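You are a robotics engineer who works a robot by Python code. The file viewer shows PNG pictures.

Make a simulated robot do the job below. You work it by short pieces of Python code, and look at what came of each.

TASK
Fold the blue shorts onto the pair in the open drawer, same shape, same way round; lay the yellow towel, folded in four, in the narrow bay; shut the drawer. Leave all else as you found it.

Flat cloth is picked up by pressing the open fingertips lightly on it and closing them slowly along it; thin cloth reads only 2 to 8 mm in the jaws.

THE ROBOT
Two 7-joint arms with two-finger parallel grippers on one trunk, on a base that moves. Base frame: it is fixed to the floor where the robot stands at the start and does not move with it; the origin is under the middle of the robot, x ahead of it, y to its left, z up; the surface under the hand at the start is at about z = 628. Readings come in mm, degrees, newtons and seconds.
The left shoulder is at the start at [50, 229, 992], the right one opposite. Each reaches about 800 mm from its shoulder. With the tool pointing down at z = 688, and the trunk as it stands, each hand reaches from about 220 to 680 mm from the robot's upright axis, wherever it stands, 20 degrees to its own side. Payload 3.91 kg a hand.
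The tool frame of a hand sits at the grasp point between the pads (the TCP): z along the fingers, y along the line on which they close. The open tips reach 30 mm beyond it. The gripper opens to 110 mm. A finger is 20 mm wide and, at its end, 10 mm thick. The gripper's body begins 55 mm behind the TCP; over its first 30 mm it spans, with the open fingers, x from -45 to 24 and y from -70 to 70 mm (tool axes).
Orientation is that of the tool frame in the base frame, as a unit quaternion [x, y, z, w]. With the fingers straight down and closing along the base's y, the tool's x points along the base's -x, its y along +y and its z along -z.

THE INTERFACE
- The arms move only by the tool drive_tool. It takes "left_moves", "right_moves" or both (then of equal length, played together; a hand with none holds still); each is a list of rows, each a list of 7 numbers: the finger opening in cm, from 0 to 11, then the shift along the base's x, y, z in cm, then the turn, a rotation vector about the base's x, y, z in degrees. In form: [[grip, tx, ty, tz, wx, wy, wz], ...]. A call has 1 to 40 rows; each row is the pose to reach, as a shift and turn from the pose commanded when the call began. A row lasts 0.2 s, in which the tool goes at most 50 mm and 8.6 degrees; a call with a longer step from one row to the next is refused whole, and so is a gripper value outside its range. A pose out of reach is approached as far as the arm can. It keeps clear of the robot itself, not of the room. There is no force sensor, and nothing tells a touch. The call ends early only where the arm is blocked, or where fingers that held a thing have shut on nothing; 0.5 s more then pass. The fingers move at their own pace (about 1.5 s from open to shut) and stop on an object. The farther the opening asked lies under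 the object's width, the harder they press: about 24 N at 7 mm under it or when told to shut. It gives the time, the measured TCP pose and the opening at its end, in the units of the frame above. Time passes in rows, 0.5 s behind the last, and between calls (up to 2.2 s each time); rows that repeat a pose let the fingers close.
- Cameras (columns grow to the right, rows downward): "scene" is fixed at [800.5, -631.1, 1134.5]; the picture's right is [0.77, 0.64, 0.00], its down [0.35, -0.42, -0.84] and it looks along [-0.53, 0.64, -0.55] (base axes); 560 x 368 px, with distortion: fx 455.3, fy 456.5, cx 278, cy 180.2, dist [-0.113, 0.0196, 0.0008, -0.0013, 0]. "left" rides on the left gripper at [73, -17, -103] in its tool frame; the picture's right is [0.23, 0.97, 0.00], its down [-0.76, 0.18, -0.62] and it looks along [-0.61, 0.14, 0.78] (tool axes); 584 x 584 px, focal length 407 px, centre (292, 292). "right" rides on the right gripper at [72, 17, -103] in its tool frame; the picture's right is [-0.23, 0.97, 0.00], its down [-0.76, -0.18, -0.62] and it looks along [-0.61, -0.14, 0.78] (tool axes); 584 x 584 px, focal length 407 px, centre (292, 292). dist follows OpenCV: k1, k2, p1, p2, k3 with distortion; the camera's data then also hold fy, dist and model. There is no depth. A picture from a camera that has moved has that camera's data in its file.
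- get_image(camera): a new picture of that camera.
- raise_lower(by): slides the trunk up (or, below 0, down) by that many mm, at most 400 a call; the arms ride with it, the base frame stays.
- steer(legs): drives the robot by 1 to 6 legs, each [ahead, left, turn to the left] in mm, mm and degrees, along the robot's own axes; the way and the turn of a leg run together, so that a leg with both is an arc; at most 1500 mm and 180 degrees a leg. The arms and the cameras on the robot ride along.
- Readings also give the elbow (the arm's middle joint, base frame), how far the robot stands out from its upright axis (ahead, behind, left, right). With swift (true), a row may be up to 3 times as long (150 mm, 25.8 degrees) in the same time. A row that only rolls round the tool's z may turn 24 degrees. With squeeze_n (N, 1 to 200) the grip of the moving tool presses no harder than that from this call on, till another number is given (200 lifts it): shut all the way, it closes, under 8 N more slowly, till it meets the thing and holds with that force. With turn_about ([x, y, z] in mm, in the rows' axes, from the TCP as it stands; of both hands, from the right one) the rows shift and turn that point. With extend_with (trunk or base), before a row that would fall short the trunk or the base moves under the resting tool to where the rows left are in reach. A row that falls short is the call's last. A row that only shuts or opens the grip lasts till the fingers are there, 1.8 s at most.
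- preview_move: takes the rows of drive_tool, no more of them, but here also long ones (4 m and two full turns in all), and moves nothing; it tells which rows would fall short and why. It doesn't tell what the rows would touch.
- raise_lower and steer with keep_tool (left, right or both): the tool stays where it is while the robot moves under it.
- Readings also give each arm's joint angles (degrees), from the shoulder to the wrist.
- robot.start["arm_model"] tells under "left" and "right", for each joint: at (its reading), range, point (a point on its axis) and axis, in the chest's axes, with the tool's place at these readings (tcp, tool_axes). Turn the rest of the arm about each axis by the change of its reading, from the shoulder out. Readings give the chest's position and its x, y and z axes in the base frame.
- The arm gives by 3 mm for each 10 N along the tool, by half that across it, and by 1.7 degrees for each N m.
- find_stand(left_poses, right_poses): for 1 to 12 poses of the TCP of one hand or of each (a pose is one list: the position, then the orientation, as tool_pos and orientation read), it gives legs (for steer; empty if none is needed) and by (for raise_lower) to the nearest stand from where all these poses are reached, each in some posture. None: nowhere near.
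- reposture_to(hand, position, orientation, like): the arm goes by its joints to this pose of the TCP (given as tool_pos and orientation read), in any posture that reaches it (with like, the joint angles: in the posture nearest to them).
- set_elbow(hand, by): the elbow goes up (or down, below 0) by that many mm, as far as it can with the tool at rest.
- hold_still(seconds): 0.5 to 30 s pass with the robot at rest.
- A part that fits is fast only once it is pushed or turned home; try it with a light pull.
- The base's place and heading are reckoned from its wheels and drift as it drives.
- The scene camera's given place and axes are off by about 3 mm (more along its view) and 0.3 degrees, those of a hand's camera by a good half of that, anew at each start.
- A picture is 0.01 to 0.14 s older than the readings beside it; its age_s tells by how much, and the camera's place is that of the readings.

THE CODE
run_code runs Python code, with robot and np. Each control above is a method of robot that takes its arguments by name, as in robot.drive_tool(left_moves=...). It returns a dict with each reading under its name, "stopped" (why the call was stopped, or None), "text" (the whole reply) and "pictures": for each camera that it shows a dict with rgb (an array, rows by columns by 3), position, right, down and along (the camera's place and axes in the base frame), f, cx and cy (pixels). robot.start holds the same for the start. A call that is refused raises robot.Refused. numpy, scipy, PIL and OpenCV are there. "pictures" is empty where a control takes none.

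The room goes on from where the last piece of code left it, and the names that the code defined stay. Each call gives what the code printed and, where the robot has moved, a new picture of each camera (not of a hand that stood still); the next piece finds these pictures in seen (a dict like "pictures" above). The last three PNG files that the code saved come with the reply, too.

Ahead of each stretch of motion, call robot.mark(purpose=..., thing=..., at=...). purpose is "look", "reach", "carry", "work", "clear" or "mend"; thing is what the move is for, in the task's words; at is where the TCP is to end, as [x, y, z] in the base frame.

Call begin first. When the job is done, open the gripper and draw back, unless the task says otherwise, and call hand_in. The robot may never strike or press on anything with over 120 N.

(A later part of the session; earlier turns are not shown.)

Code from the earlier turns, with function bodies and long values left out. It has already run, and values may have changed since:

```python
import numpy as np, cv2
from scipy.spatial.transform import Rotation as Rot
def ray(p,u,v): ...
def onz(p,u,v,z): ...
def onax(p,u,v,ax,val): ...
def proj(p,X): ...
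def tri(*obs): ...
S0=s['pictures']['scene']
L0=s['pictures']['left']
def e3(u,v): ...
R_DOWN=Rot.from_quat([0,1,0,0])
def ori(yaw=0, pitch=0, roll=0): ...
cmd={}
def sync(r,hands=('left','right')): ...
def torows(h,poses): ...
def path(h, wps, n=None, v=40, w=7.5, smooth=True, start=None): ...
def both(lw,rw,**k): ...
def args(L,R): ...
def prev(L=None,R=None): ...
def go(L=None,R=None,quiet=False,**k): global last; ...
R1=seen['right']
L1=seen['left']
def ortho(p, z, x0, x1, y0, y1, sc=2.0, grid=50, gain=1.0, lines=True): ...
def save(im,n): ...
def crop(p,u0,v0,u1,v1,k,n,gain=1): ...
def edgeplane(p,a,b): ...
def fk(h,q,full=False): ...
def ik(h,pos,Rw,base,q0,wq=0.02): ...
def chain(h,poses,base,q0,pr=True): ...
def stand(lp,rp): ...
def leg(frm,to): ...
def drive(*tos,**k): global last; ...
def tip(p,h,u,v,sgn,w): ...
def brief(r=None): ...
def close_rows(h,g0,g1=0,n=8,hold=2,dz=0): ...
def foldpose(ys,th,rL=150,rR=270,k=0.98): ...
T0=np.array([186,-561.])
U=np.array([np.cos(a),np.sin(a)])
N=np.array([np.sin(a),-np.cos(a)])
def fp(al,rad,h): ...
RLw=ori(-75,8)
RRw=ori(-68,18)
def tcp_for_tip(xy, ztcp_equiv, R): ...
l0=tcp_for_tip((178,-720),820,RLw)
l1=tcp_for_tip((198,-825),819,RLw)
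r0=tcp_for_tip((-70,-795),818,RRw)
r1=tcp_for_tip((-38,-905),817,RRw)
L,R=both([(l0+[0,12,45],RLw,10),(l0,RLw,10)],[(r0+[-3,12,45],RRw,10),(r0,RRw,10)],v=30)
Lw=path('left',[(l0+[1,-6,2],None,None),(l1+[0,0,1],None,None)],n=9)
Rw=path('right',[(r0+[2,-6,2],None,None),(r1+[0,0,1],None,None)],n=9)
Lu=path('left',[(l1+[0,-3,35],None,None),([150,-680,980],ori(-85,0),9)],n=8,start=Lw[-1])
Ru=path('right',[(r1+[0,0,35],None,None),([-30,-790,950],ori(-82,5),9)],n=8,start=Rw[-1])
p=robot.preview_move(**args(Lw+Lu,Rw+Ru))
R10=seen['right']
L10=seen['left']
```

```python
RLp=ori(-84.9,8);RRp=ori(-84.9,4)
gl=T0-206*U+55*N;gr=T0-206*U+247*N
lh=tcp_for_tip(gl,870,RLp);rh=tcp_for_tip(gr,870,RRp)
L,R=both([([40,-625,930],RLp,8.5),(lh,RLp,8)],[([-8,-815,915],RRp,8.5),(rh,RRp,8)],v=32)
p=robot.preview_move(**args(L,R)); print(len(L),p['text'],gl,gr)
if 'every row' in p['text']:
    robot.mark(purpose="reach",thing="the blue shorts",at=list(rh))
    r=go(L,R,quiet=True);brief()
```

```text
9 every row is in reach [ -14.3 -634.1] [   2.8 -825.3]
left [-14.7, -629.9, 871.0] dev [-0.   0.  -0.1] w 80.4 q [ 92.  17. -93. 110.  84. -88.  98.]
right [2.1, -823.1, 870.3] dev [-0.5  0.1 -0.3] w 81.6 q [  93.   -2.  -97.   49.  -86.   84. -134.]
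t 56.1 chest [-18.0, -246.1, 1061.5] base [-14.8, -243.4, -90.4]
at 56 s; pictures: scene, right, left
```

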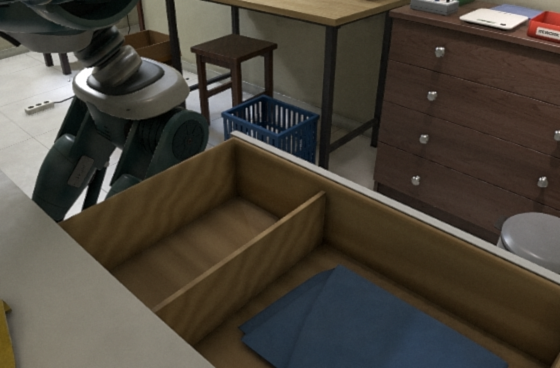

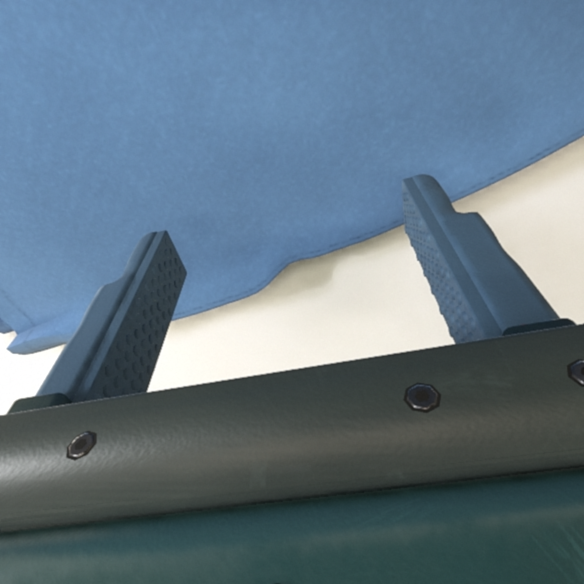

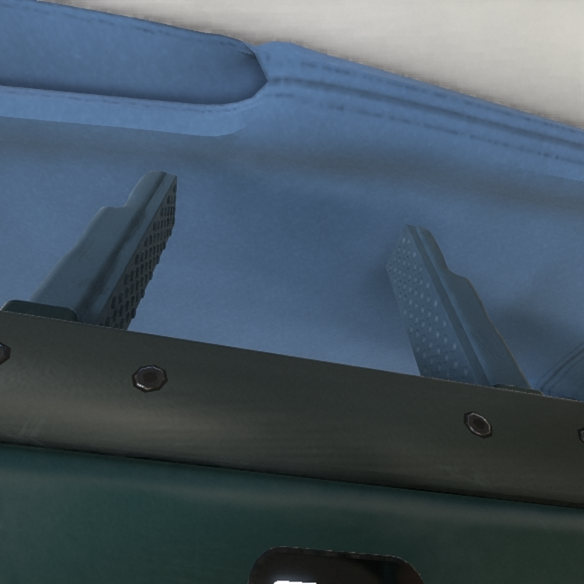

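```python
gl=T0-206*U+59*N
lg=tcp_for_tip(gl,812,RLp);rg=tcp_for_tip(gr,810.5,RRp)
L,R=both([(lg,RLp,8)],[(rg,RRp,8)],v=15)
robot.mark(purpose="reach",thing="the blue shorts",at=list(rg))
r=go(L,R,quiet=True);brief()
```

```text
left [-14.4, -633.3, 814.5] dev [-0.1  0.6  1.4] w 80.4 q [ 88.  17. -98. 108.  77. -83.  99.]
right [3.0, -823.5, 812.8] dev [ 0.4 -0.3  1.7] w 79.7 q [  87.   -3.  -99.   47.  -88.   79. -135.]
t 58.2 chest [-18.2, -245.3, 1061.9] base [-14.8, -243.4, -90.4]
at 58 s; pictures: scene, right, left
```

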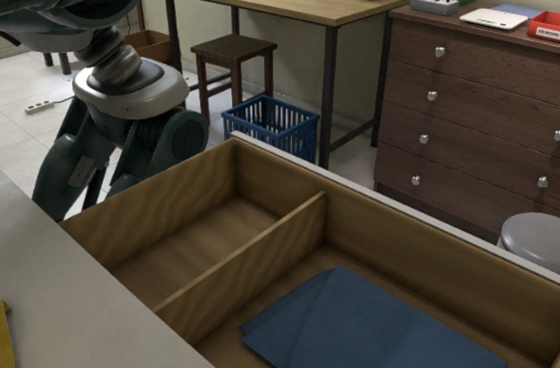

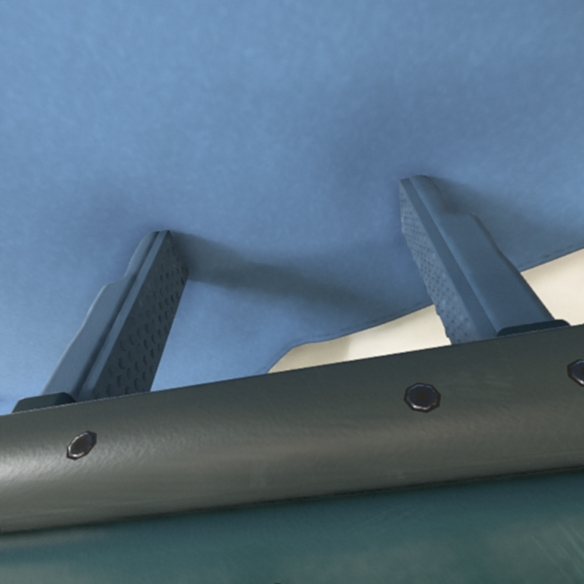

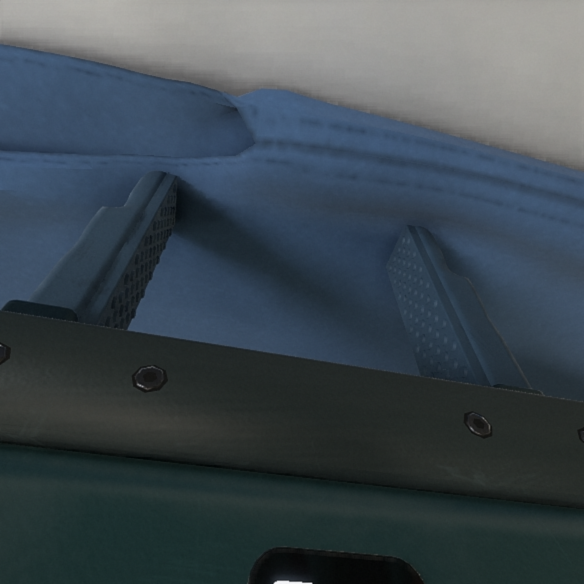

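```python
def crow(h,gs,dzs):
    p,R,_=cmd[h]; return [(p+[0,0,d],R,g) for g,d in zip(gs,dzs)]
r=go(crow('left',[6,4,2,0],[-.5,-.5,0,.5]),crow('right',[6,4,2,0],[-.5,-.5,0,.5]),quiet=True);brief()
```

```text
left [-13.9, -633.9, 815.3] dev [0.4 0.  1.7] w 10.6 q [ 87.  17. -98. 108.  77. -83.  98.]
right [3.2, -822.6, 813.9] dev [0.6 0.6 2.3] w 13.2 q [  88.   -3.  -99.   48.  -89.   78. -135.]
t 62.0 chest [-18.1, -245.2, 1061.9] base [-14.8, -243.4, -90.4]
at 62 s; pictures: scene, right, left
```

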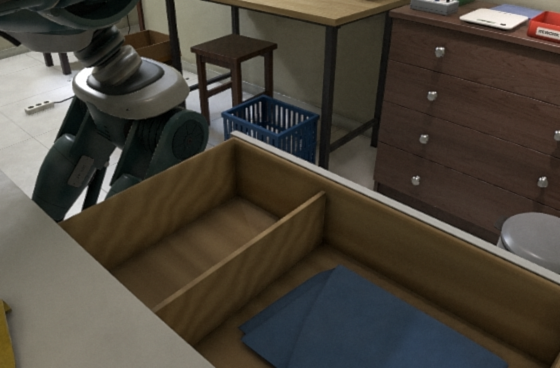

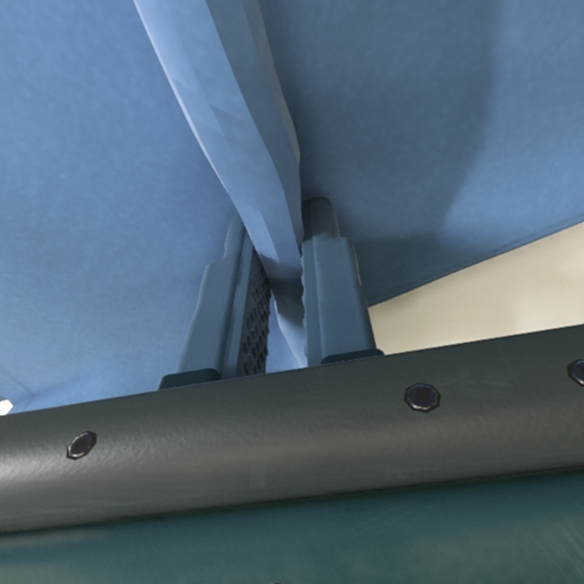

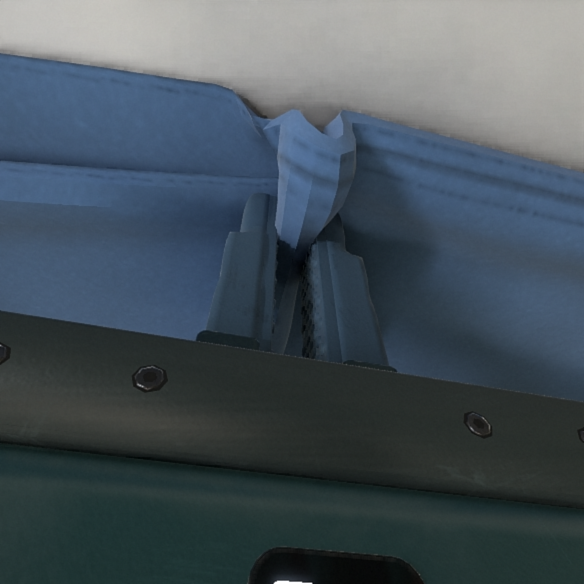

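```python
pl=cmd['left'][0].copy();pr=cmd['right'][0].copy()
L,R=both([(pl+[0,3,40],None,0),(pl+[0,20,140],None,0)],[(pr+[0,3,42],None,0),(pr+[0,20,142],None,0)],v=22)
robot.mark(purpose="work",thing="the blue shorts",at=list(R[-1][0]))
r=go(L,R,quiet=True);brief()
```

```text
left [-14.3, -614.5, 953.6] dev [ 0.  -0.6  0. ] w 10.1 q [100.  17. -85. 111.  94. -95. 100.]
right [2.8, -803.2, 953.5] dev [ 0.2  0.  -0.1] w 13.0 q [ 101.    0.  -93.   55.  -83.   91. -131.]
t 64.3 chest [-17.9, -246.3, 1062.6] base [-14.8, -243.5, -90.4]
at 64 s; pictures: scene, right, left
```

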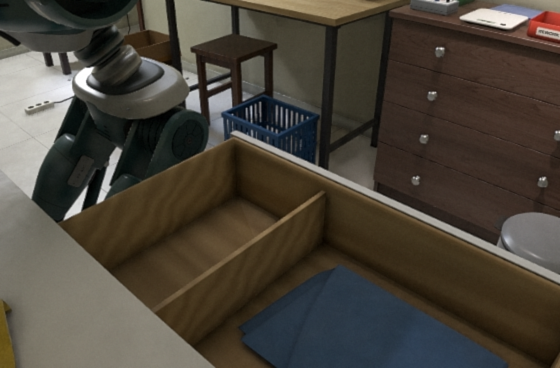

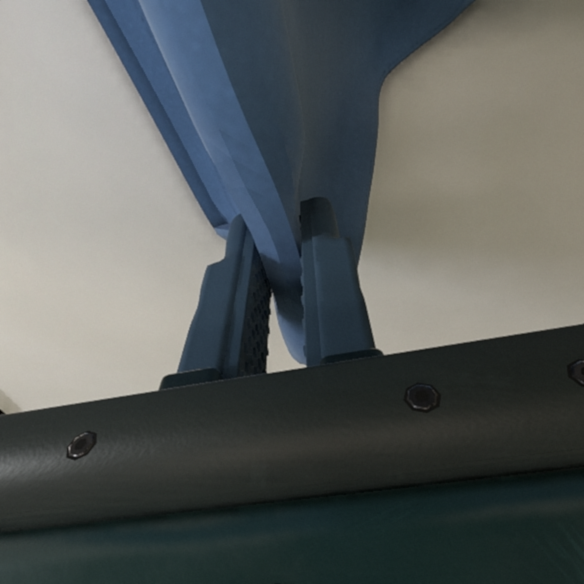

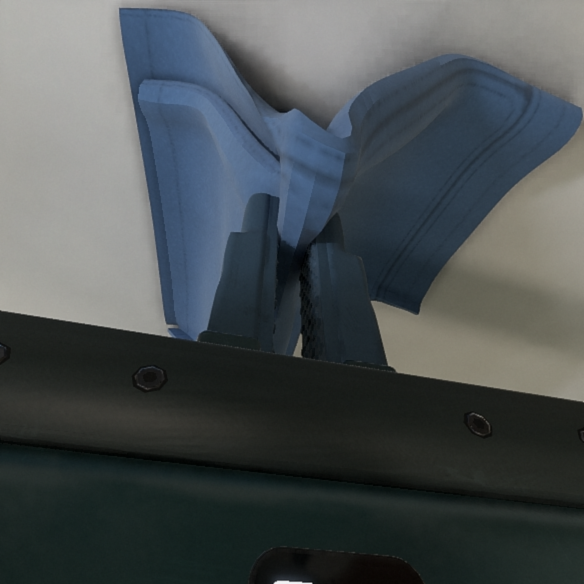

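```python
print('basket',[onz(S0,*e3(*uv),300) for uv in((835,410),(955,348),(790,288))])
print('table leg/dresser',onz(S0,*e3(1125,570),0),onz(S0,*e3(1490,720),0))
print('bin',onz(L1,400,160,0),onz(L1,462,110,15),tri((L1,478,200),(L0,545,260)))
print('wall base',[onz(L1,u,v,0) for u,v in((200,148),(290,170),(395,195))],[onz(L0,u,v,0) for u,v in((170,180),(288,206),(415,238))])
print('front top corner far',tri((L1,169,288),(L1,169,288)) if 0 else '')
def line_from(E,xs):
    for x in xs:
        A=np.array([n[1:] for n,o in E]);b=np.array([n@o-n[0]*x for n,o in E]);sol=np.linalg.lstsq(A,b,rcond=None)[0];print('  ',x,sol,A@sol-b)
print('front panel outer top edge');line_from([edgeplane(S0,e3(712,395),e3(1680,845)),edgeplane(L0,(114,0),(114,320)),edgeplane(L1,(199,0),(169,288)),edgeplane(R1,(567,0),(531,200))],(300,560,800))
print('front inner top edge');line_from([edgeplane(S0,e3(703,417),e3(1680,880)),edgeplane(L0,(70,0),(86,320)),edgeplane(L1,(178,0),(156,277))],(300,560,800))
print('handle',tri((L0,198,50),(L1,238,16)),tri((L0,186,218),(L1,221,130)))
B=(420,170,-70,1150)
RF=lambda t:ori(-183.2,0,t)
q=chain('left',[([200,-200,1090],RF(0)),([770,-450,1000],RF(30)),([770,-440,870],RF(30)),([772,-330,790],RF(15)),([775,-215,708],RF(0))][1:],B,[97,47,-84,93,95,-100,-40])
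el=fk('left',q,True)[2][3];print('elbow',Rot.from_euler('z',-70,degrees=True).apply(el)+[420,170,1150])
q=chain('right',[([580,-440,1000],RF(30)),([580,-430,870],RF(30)),([582,-320,790],RF(15)),([587,-205,708],RF(0))],B,[113,29,-92,70,-74,106,-50])
```

```text
basket [array([-215.4,  593.8,  300. ]), array([-205. ,  850.4,  300. ]), array([-531.6,  864.6,  300. ])]
table leg/dresser [ 71.5 920.2   0. ] [616.3 923.8   0. ]
bin [828.1 409.    0. ] [645.9 523.5  15. ] (array([727.5, 455.7, 451.7]), [10.4, 10.4])
wall base [array([ 928.6, -211.1,    0. ]), array([936.1,  76.7,   0. ]), array([943.2, 437.8,   0. ])] [array([ 930.2, -243.3,    0. ]), array([935.1,  71.2,  -0. ]), array([953.2, 447. ,   0. ])]
front top corner far 
front panel outer top edge
   300 [-107.9  752.6] [ 1.5  1.1 -0.2 -1.9]
   560 [-118.6  752.1] [-0.7  0.2 -0.7  1. ]
   800 [-128.4  751.5] [-2.7 -0.7 -1.1  3.7]
front inner top edge
   300 [-128.3  752.3] [ 0.1  0.5 -0.5]
   560 [-140.6  751.6] [-0.  -0.2  0.2]
   800 [-151.9  750.9] [-0.2 -0.8  0.9]
handle (array([499.1, -80.3, 695.3]), [0.1, 0.1]) (array([640.7, -85.9, 671.5]), [1.5, 1.5])
left [ 770 -450 1000] [ 90.  17. -86.  50.  82. -63. -79.] err 0.0 0.0 elbow z 1151
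left [ 770 -440  870] [ 78.  17. -90.  49.  77. -51. -78.] err 0.0 0.0 elbow z 1088
left [ 772 -330  790] [ 74.  28. -96.  68.  76. -58. -68.] err 0.0 0.0 elbow z 1068
left [ 775 -215  708] [  67.   34. -102.   77.   75.  -62.  -64.] err 0.0 0.0 elbow z 1043
elbow [ 884.3   24.9 1042.6]
right [ 580 -440 1000] [  99.    9. -103.   66. -107.   79.   -6.] err 0.0 0.0 elbow z 1194
right [ 580 -430  870] [  87.    7. -109.   64. -116.   69.    1.] err 0.0 0.0 elbow z 1128
right [ 582 -320  790] [  79.    7. -108.   74. -111.   70.    8.] err 0.0 0.0 elbow z 1086
right [ 587 -205  708] [  68.    4. -109.   75. -108.   66.   11.] err 0.0 0.0 elbow z 1027
at 64 s; pictures: none, as the robot has not moved
```

```python
r=robot.raise_lower(by=90); last=r; sync(r); cmd['left'][2]=cmd['right'][2]=0
pl=cmd['left'][0];pr=cmd['right'][0];M0=(pl+pr)/2;HALF=np.linalg.norm(pl-pr)/2
def pair(M,yaw,tilt=0,g=0):
    Rz=Rot.from_euler('z',yaw,degrees=True);d=Rz.apply([HALF,0,0]);B_=Rz*Rot.from_euler('x',tilt,degrees=True)
    return (np.array(M)-d,B_*Rot.from_euler('y',-8,degrees=True)*R_DOWN,g),(np.array(M)+d,B_*Rot.from_euler('y',-4,degrees=True)*R_DOWN,g)
n=24;L=[];R=[]
for i in range(1,n+1):
    u=i/n;e=np.clip((u-0.08)/0.92,0,1);e=0.5*e+0.5*(3*e*e-2*e**3)
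    M=M0+np.array([5*u,25*u,45*min(1,u*4)])
    a,b=pair(M,-84.9-120.7*e,10*e);L.append(a);R.append(b)
p=robot.preview_move(**args(L,R)); print(M0,HALF,p['text'])
if 'every row' in p['text']:
    robot.mark(purpose="carry",thing="the blue shorts",at=list(R[-1][0]))
    r=go(L,R,quiet=True);brief();print(r['left_elbow'],r['stands out'])
```

```text
[  -5.8 -708.7 1042.3] 94.88759139107705 every row is in reach
left [84.4, -723.7, 1087.9] dev [-0.4  1.   0.6] w 8.6 q [ 93.  34. -72.  96.  96. -96. -53.]
right [-85.9, -643.0, 1089.7] dev [ 0.4 -0.3  2.4] w 7.9 q [119.  24. -99. 108. -72.  92.  17.]
t 71.7 chest [-17.9, -246.1, 1151.9] base [-14.8, -243.5, -90.4]
[367.9, -564.0, 1173.1] [530.0, 300.0, 460.0, 390.0]
at 72 s; pictures: scene, right, left
```

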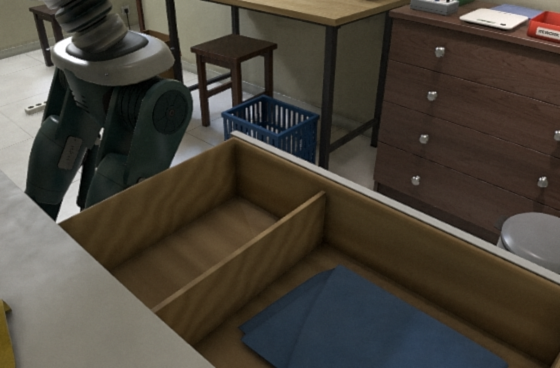

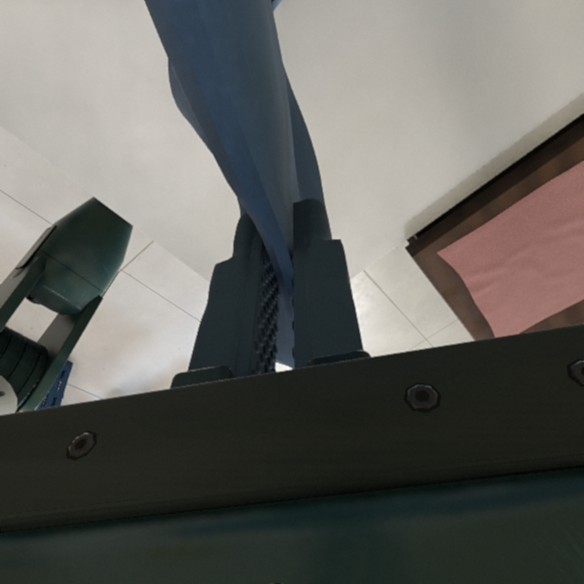

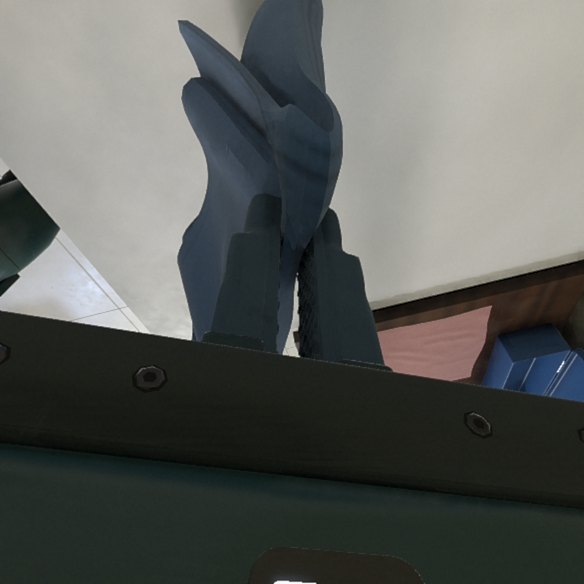

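```python
ST=(395,160,-68)
def rel_to_now(P,st=ST):
    bx,by=last['chest position'][:2];hd=last['robot x, y, heading'][2]
    v=Rot.from_euler('z',hd-st[2],degrees=True).apply([P[0]-st[0],P[1]-st[1],0]);return np.array([bx+v[0],by+v[1],P[2]])
Mn=rel_to_now([675,-405,1075]);a,b=pair(Mn,-183.2+68-90.4,25)
L,R=both([a],[b],v=30)
p=robot.preview_move(**args(L,R)); print(Mn,p['text'])
if 'every row' in p['text']:
    robot.mark(purpose="carry",thing="the blue shorts",at=[580,-400,1075])
    r=go(L,R,quiet=True);brief();print(r['left_elbow'],r['stands out'])
    e=np.array(r['left_elbow'])-r['chest position'];e=Rot.from_euler('z',22.4,degrees=True).apply(e);print('elbow at stand',e+[395,160,0])
    if e[0]+395<850 and min(r['left_width'],r['right_width'])>4:
        r=drive((-15,60,-90),(100,155,-84),ST);cmd['left'][2]=cmd['right'][2]=0
```

```text
[  25.7 -875.2 1075. ] every row is in reach
left [110.7, -915.3, 1074.7] dev [-0.5  0.9 -0.3] w 8.4 q [ 93.  20. -73.  51.  87. -80. -87.]
right [-58.6, -834.2, 1076.6] dev [ 1.3 -0.   1.6] w 7.9 q [ 111.    4. -106.   65.  -90.   87.   -5.]
t 75.3 chest [-18.0, -245.9, 1150.7] base [-14.8, -243.4, -90.4]
[296.9, -594.8, 1170.2] [710.0, 300.0, 390.0, 300.0]
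elbow at stand [819.1 -42.6  19.5]
[[-303.398069588296, -1.2590649777964293, 0.4000000000000057], [-88.89178224444314, 119.86907614544396, 6.000000000000001], [66.73209874572183, 288.382964823064, 16.0]]
t: 81.5
left_tool_pos: [762.4, -418.9, 1074.7]
left_orientation: [0.973, -0.049, -0.077, 0.212]
left_width: 8.4
left_joint angles: [92.6, 20.2, -73.2, 51.0, 87.0, -79.9, -87.3]
left_elbow: [817.0, -51.1, 1170.1]
right_tool_pos: [574.9, -407.5, 1076.6]
right_orientation: [0.975, -0.042, -0.038, 0.216]
right_width: 7.9
right_joint angles: [111.3, 4.4, -106.4, 65.0, -89.9, 87.2, -5.3]
right_elbow: [301.9, -250.0, 1257.8]
trunk travel left (down, up): [-371.0, 132.0]
robot x, y, heading: [390.2, 151.0, -68.5]
stands out: [710.0, 300.0, 390.0, 300.0]
chest position: [392.8, 153.3, 1150.6]
chest axes: [[0.3697, -0.9291, -0.0001], [0.9291, 0.3697, 0.0002], [-0.0002, -0.0002, 1.0]]
at 82 s; pictures: scene, right, left
```

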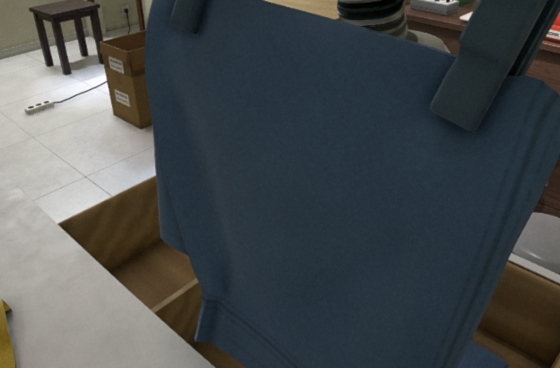

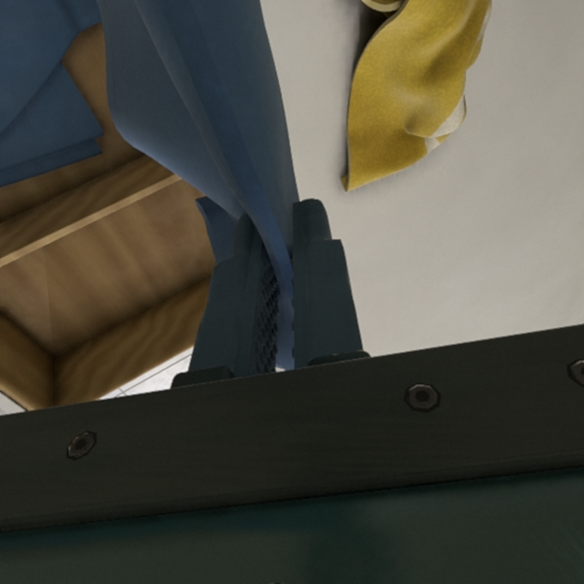

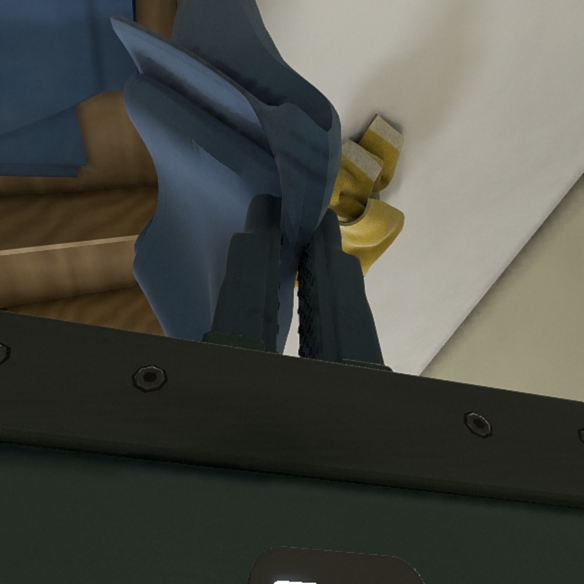

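```python
R11=seen['right'];L11=seen['left'];S11=seen['scene']
save(np.hstack([ortho(L11,640,420,900,-560,-100,1.7,gain=2.2),ortho(R11,640,420,900,-560,-100,1.7,gain=2.2)]),'a.png')
print('leg corner',tri((R11,103,131),(L11,88,162)),tri((R11,101,153),(L11,80,176)), 'scene',onz(S0,*e3(727,1022),637),onz(S0,*e3(720,983),632))
print('tips in scene',proj(S11,[np.array(last[h+'_tool_pos'])+Rot.from_quat(last[h+'_orientation']).apply([0,8,30]) for h in('left','right')]))
for yy in (-430,-445,-460): print(yy,'waist corner',onax(S11,195,338,1,yy),'hem',onax(S11,161,243,1,yy+20),'seam top',onax(S11,545,80,1,yy+20),'seam low',onax(S11,462,367,1,yy),'outer top',onax(S11,146,20,1,yy+20))
crop(S11,100,0,560,368,3,'b.png',2.2)
```

```text
leg corner (array([ 536.2, -357. ,  641.2]), [0.1, 0.1]) (array([ 516.1, -342.7,  640.1]), [1.1, 1.1]) scene [ 522.7 -369.9  637. ] [ 502.7 -353.7  632. ]
tips in scene [[483.  119. ]
 [208.7  33.3]]
-430 waist corner [ 505.8 -430.   687.2] hem [ 440.1 -410.   785.7] seam top [ 773.1 -410.  1065.5] seam low [ 783.5 -430.   887. ] outer top [ 476.6 -410.  1044.7]
-445 waist corner [ 527.8 -445.   720.6] hem [ 464.5 -425.   809.4] seam top [ 774.9 -425.  1070.2] seam low [ 784.8 -445.   905.5] outer top [ 498.6 -425.  1050.8]
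-460 waist corner [ 549.8 -460.   754. ] hem [ 489.  -440.   833.1] seam top [ 776.8 -440.  1074.9] seam low [ 786. -460.  924.] outer top [ 520.5 -440.  1056.9]
at 82 s; pictures: a.png, b.png
```

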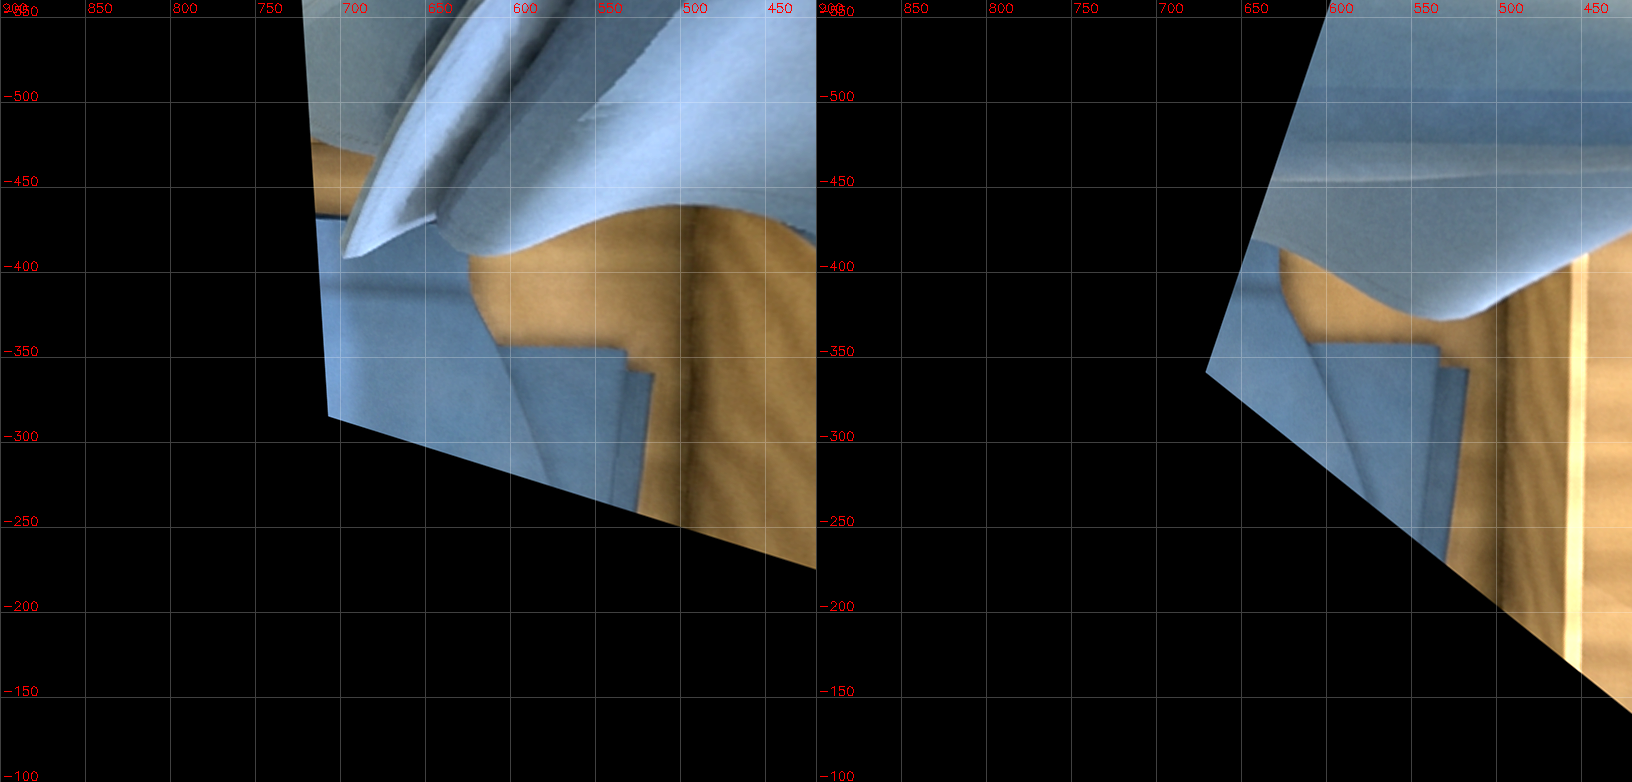

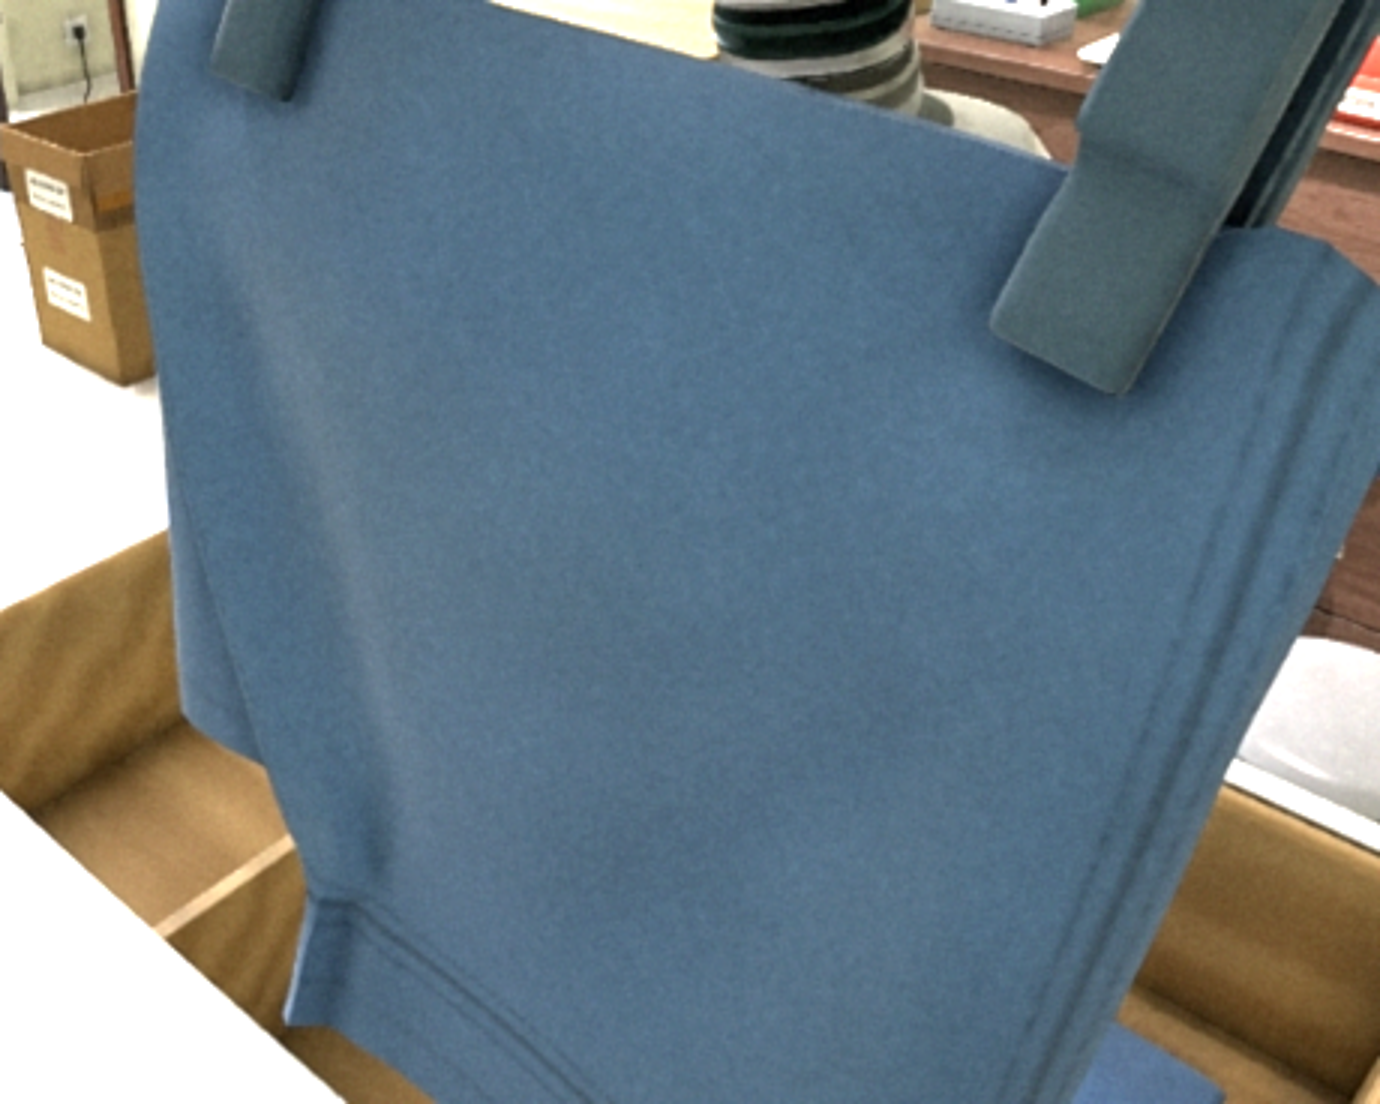

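```python
def base_now():
    c=last['chest position'];ax=last['chest axes'];return (c[0],c[1],last['robot x, y, heading'][2],c[2])
def elbows(h,poses,q0=None,B=None):
    B=B or base_now();q=np.array(q0 if q0 is not None else last[h+'_joint angles'],float);out=[]
    for p,R,_ in poses:
        q,e,ea=ik(h,p,R,B,q);el=Rot.from_euler('z',B[2],degrees=True).apply(fk(h,q,True)[2][3])+[B[0],B[1],B[3]];out.append(np.r_[el,e,q])
    return np.array(out)
print('flare',[onz(L11,u,v,878) for u,v in((112,18),(125,90),(135,262))],onz(R11,122,140,878),onz(R11,197,200,878))
WP=[(695,-397,1040),(695,-397,925),(695,-386,880),(695,-366,842),(695,-282,788),(695,-197,748)]
PP=[pair(m,-183.2,25) for m in WP]
print(elbows('left',[a for a,b in PP]));print(elbows('right',[b for a,b in PP]))
L,R=both([a for a,b in PP],[b for a,b in PP],v=22);p=robot.preview_move(**args(L,R));print(len(L),p['text'])
```

```text
flare [array([ 768.9, -392.1,  878. ]), array([ 730.2, -393.7,  878. ]), array([ 582.2, -382.4,  878. ])] [ 580.3 -377.7  878. ] [ 519.7 -402.6  878. ]
[[ 841.9  -30.9 1148.9    0.    88.5   26.5  -73.6   57.3   86.3  -77.   -87. ]
 [ 841.3  -24.4 1094.9    0.    77.8   26.9  -76.1   57.5   83.1  -65.7  -88.7]
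 [ 844.4  -14.6 1073.8    0.    73.3   28.3  -77.1   59.2   81.7  -61.1  -88.6]
 [ 852.6    2.3 1056.3    0.    69.2   31.1  -78.2   63.3   79.9  -57.1  -87.3]
 [ 888.5   72.6 1037.8    0.    60.6   44.3  -80.7   82.4   73.1  -49.9  -78.9]
 [ 908.1  138.2 1035.8    0.    52.4   55.7  -83.    96.    65.2  -42.4  -72.5]]
[[ 326.  -245.8 1239.7    0.   107.8   -0.3 -107.6   63.1  -91.3   85.2   -2.6]
 [ 335.5 -254.  1181.8    0.    97.3   -1.5 -113.7   63.4  -98.1   76.1    3.4]
 [ 341.1 -252.8 1158.5    0.    93.1   -2.6 -116.2   63.6 -101.    73.1    6.9]
 [ 346.6 -249.8 1139.5    0.    89.7   -3.8 -118.4   64.9 -103.8   71.1   11.7]
 [ 363.1 -237.8 1114.2    0.    85.1   -7.6 -121.8   74.1 -109.7   72.    27.6]
 [ 388.5 -213.8 1085.6    0.    79.6  -13.9 -124.7   78.5 -114.1   74.9   40.6]]
24 every row is in reach
at 83 s; pictures: scene
```

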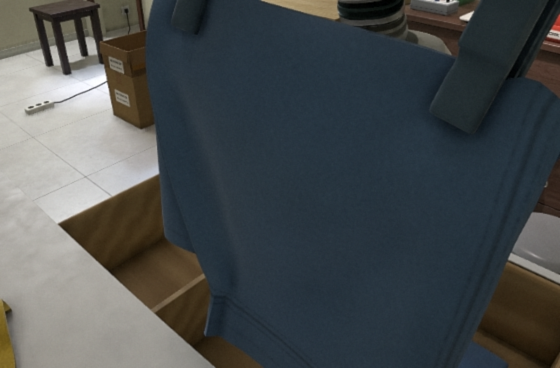

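```python
PP=[pair(m,-183.2,25) for m in [(693,-395,1055),(695,-398,1015),(695,-416,960),(695,-420,922)]]
L,R=both([a for a,b in PP],[b for a,b in PP],v=18)
robot.mark(purpose="carry",thing="the blue shorts",at=list(R[-1][0]))
r=go(L,R,quiet=True);brief();print(r['left_elbow'])
r=robot.set_elbow(hand='left',by=-90);last=r;brief();print(r['left_elbow'])
PP=[pair(m,-183.2,25) for m in [(695,-408,880),(695,-385,843),(695,-290,790),(695,-197,748)]]
print(elbows('left',[a for a,b in PP]))
```

```text
left [788.3, -425.2, 921.3] dev [-1.4  0.1 -0.7] w 8.4 q [ 78.  20. -75.  46.  84. -66. -94.]
right [601.5, -414.5, 922.3] dev [1.2 0.2 0.3] w 7.9 q [  96.   -2. -113.   57.  -98.   75.   -1.]
t 86.1 chest [393.3, 153.2, 1150.9] base [390.5, 151.1, -68.5]
[816.1, -47.0, 1096.1]
left [789.2, -424.1, 921.1] dev [-0.5  1.2 -0.9] w 8.4 q [  62.    4.  -13.   47.   29.  -86. -108.]
right [601.9, -414.2, 922.4] dev [1.6 0.5 0.4] w 7.9 q [  96.   -2. -113.   57.  -98.   75.   -1.]
t 88.2 chest [393.6, 153.5, 1150.0] base [390.5, 151.1, -68.5]
[742.9, -64.9, 1019.9]
[[ 741.8  -50.8  993.7    0.    56.1    4.5  -12.7   49.8   28.7  -83.2 -108.5]
 [ 741.8  -26.9  961.8    0.    48.9    6.1  -12.4   56.2   28.9  -82.2 -108.7]
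 [ 742.5   64.7  891.6    0.    28.1   12.3   -9.1   80.7   30.9  -85.4 -107.7]
 [ 734.1  157.8  861.     0.     9.9   17.    -3.9   96.2   33.7  -83.6 -109.7]]
at 88 s; pictures: scene, right, left
```

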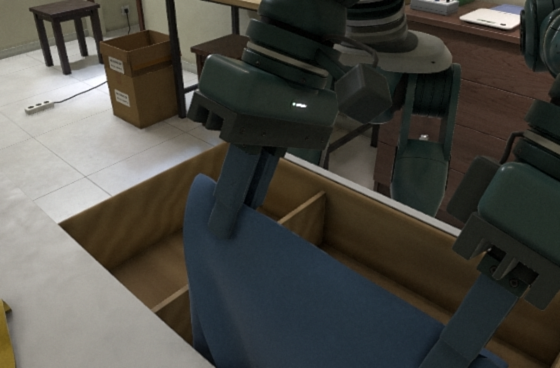

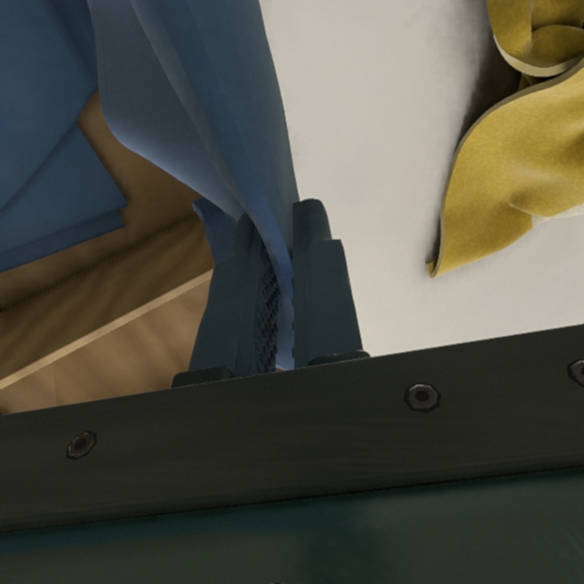

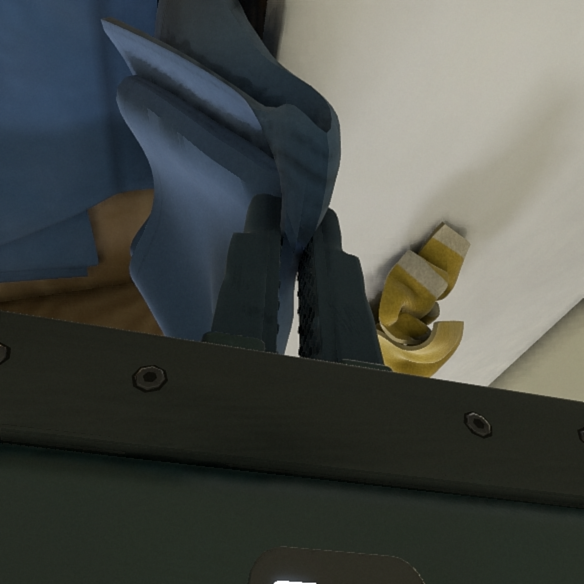

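```python
R12=seen['right'];L12=seen['left']
PP=[pair(m,-183.2,25) for m in [(695,-410,880),(695,-388,845),(695,-335,815)]]
L,R=both([a for a,b in PP],[b for a,b in PP],v=16)
robot.mark(purpose="carry",thing="the blue shorts",at=[601,-192,748])
r=go(L,R,quiet=True);brief();print(r['left_elbow'])
```

```text
left [789.1, -339.5, 814.0] dev [-0.6  0.8 -1. ] w 8.4 q [  37.    9.  -10.   71.   29.  -85. -109.]
right [601.5, -329.7, 816.0] dev [1.2 0.  1. ] w 7.9 q [  87.   -5. -120.   69. -107.   71.   18.]
t 91.0 chest [393.2, 153.4, 1151.0] base [390.5, 151.1, -68.5]
[739.9, 20.9, 918.9]
at 91 s; pictures: scene, right, left
```

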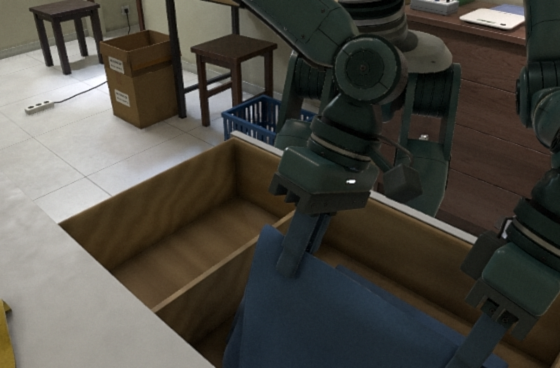

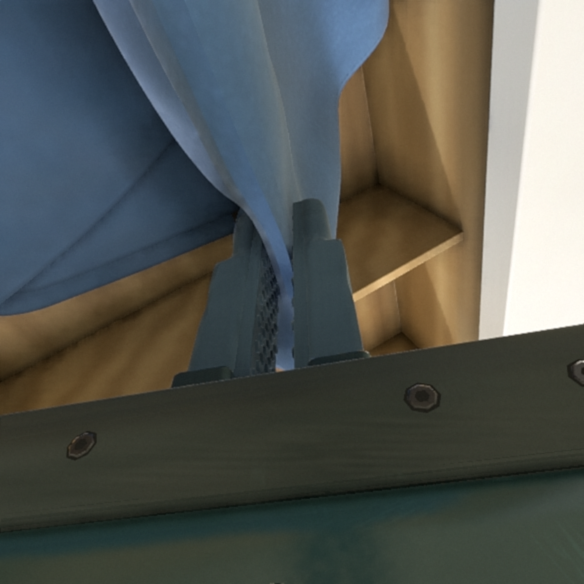

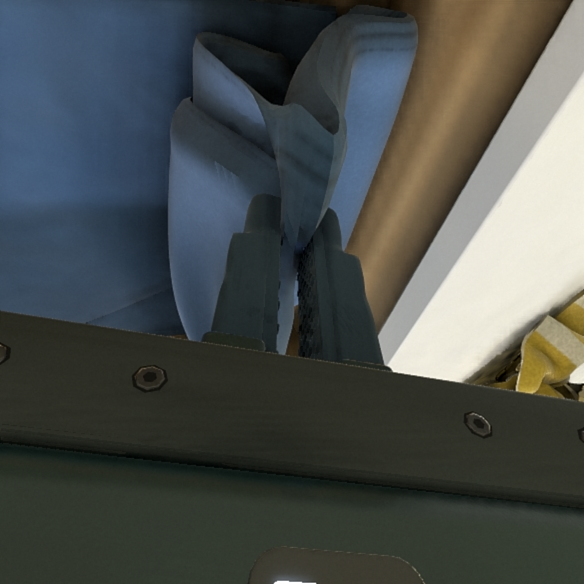

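```python
R13=seen['right'];L13=seen['left']
save(np.hstack([ortho(L13,652,480,900,-520,-120,1.9,gain=2.2),ortho(R13,645,420,840,-520,-120,1.9,gain=1.6)]),'a.png')
print(onz(L13,415,18,660),onz(L13,290,3,647),onz(R13,378,184,628),onz(R13,462,232,730))
```

```text
[ 818.7 -481.4  660. ] [ 817.4 -404.1  647. ] [ 487.4 -473.   628. ] [ 487.6 -473.5  730. ]
at 91 s; pictures: a.png
```

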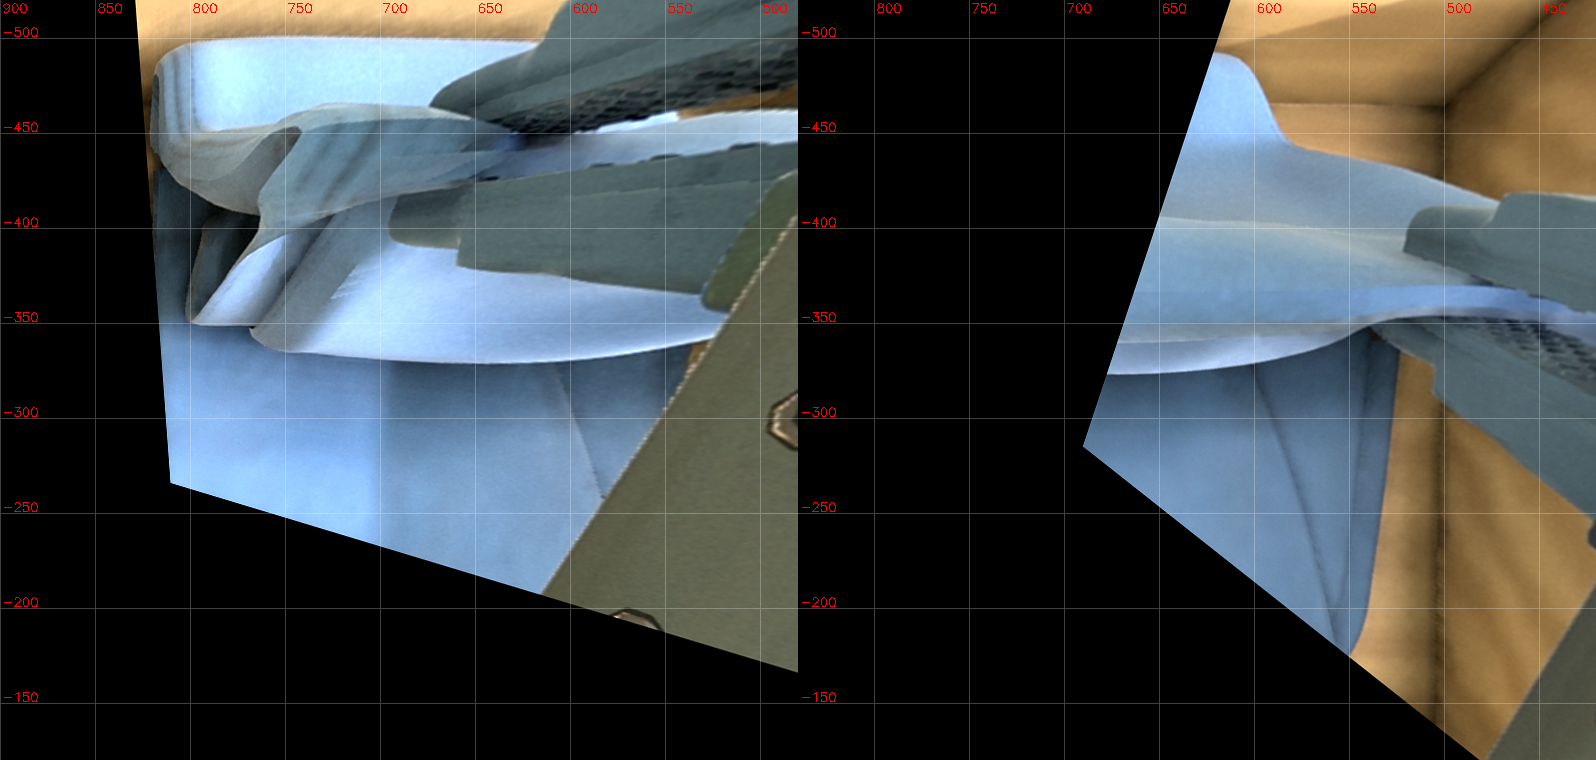

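```python
PP=[pair(m,-183.2,25) for m in [(696,-280,795),(697,-215,780)]]
L,R=both([a for a,b in PP],[b for a,b in PP],v=16)
r=go(L,R,quiet=True);brief();print(r['left_elbow'])
```

```text
left [791.3, -219.8, 778.8] dev [-0.4  0.5 -1.2] w 8.4 q [  15.   16.   -4.   96.   33.  -88. -108.]
right [603.4, -210.5, 780.6] dev [ 1.1 -0.8  0.6] w 7.9 q [  83.  -11. -121.   81. -112.   76.   38.]
t 93.5 chest [393.1, 153.3, 1150.5] base [390.5, 151.1, -68.5]
[739.0, 134.9, 867.0]
at 94 s; pictures: scene, right, left
```

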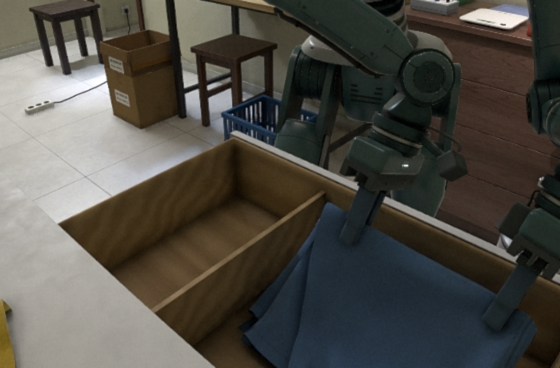

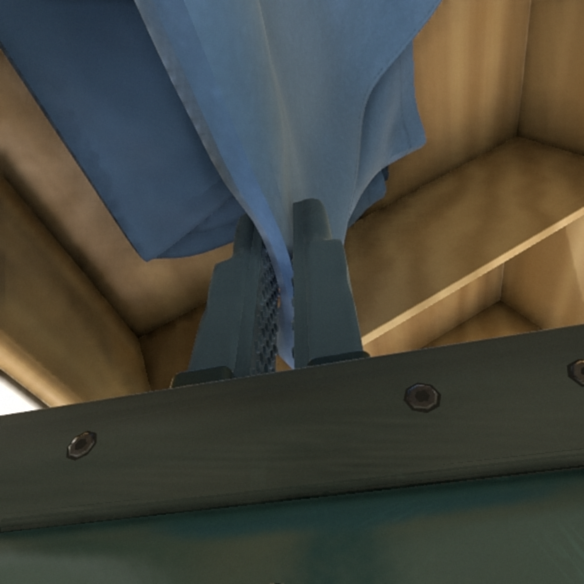

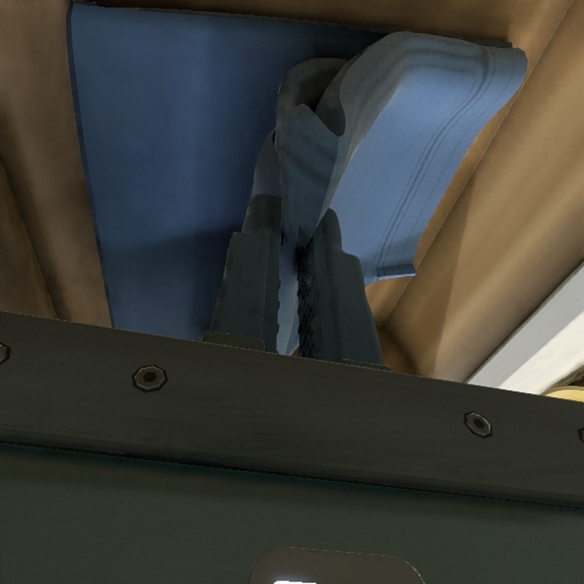

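```python
R14=seen['right'];L14=seen['left'];S14=seen['scene']
save(np.hstack([ortho(L14,652,480,900,-520,-120,1.9,gain=2.2),ortho(R14,645,420,840,-520,-120,1.9,gain=1.8)]),'a.png')
print('ref fold seam',onz(L14,72,5,647),'ref fold outer',onz(R14,147,260,647),'ref waist seam',onz(L14,511,43,647))
print('mine waist',onz(L14,527,60,665),onz(L14,415,273,662),'hem',onz(R14,425,145,652),onz(R14,386,168,645))
print('front wall/divider',onz(R14,138,335,628))
crop(S14,200,180,560,368,4,'b.png',2.4)
```

```text
ref fold seam [ 820.9 -173.9  647. ] ref fold outer [ 557.9 -158.2  647. ] ref waist seam [ 818.  -425.2  647. ]
mine waist [ 814.7 -424.3  665. ] [ 618.9 -436.3  662. ] hem [ 540.2 -361.7  652. ] [ 534.1 -332.7  645. ]
front wall/divider [ 496.6 -119.7  628. ]
at 94 s; pictures: a.png, b.png
```

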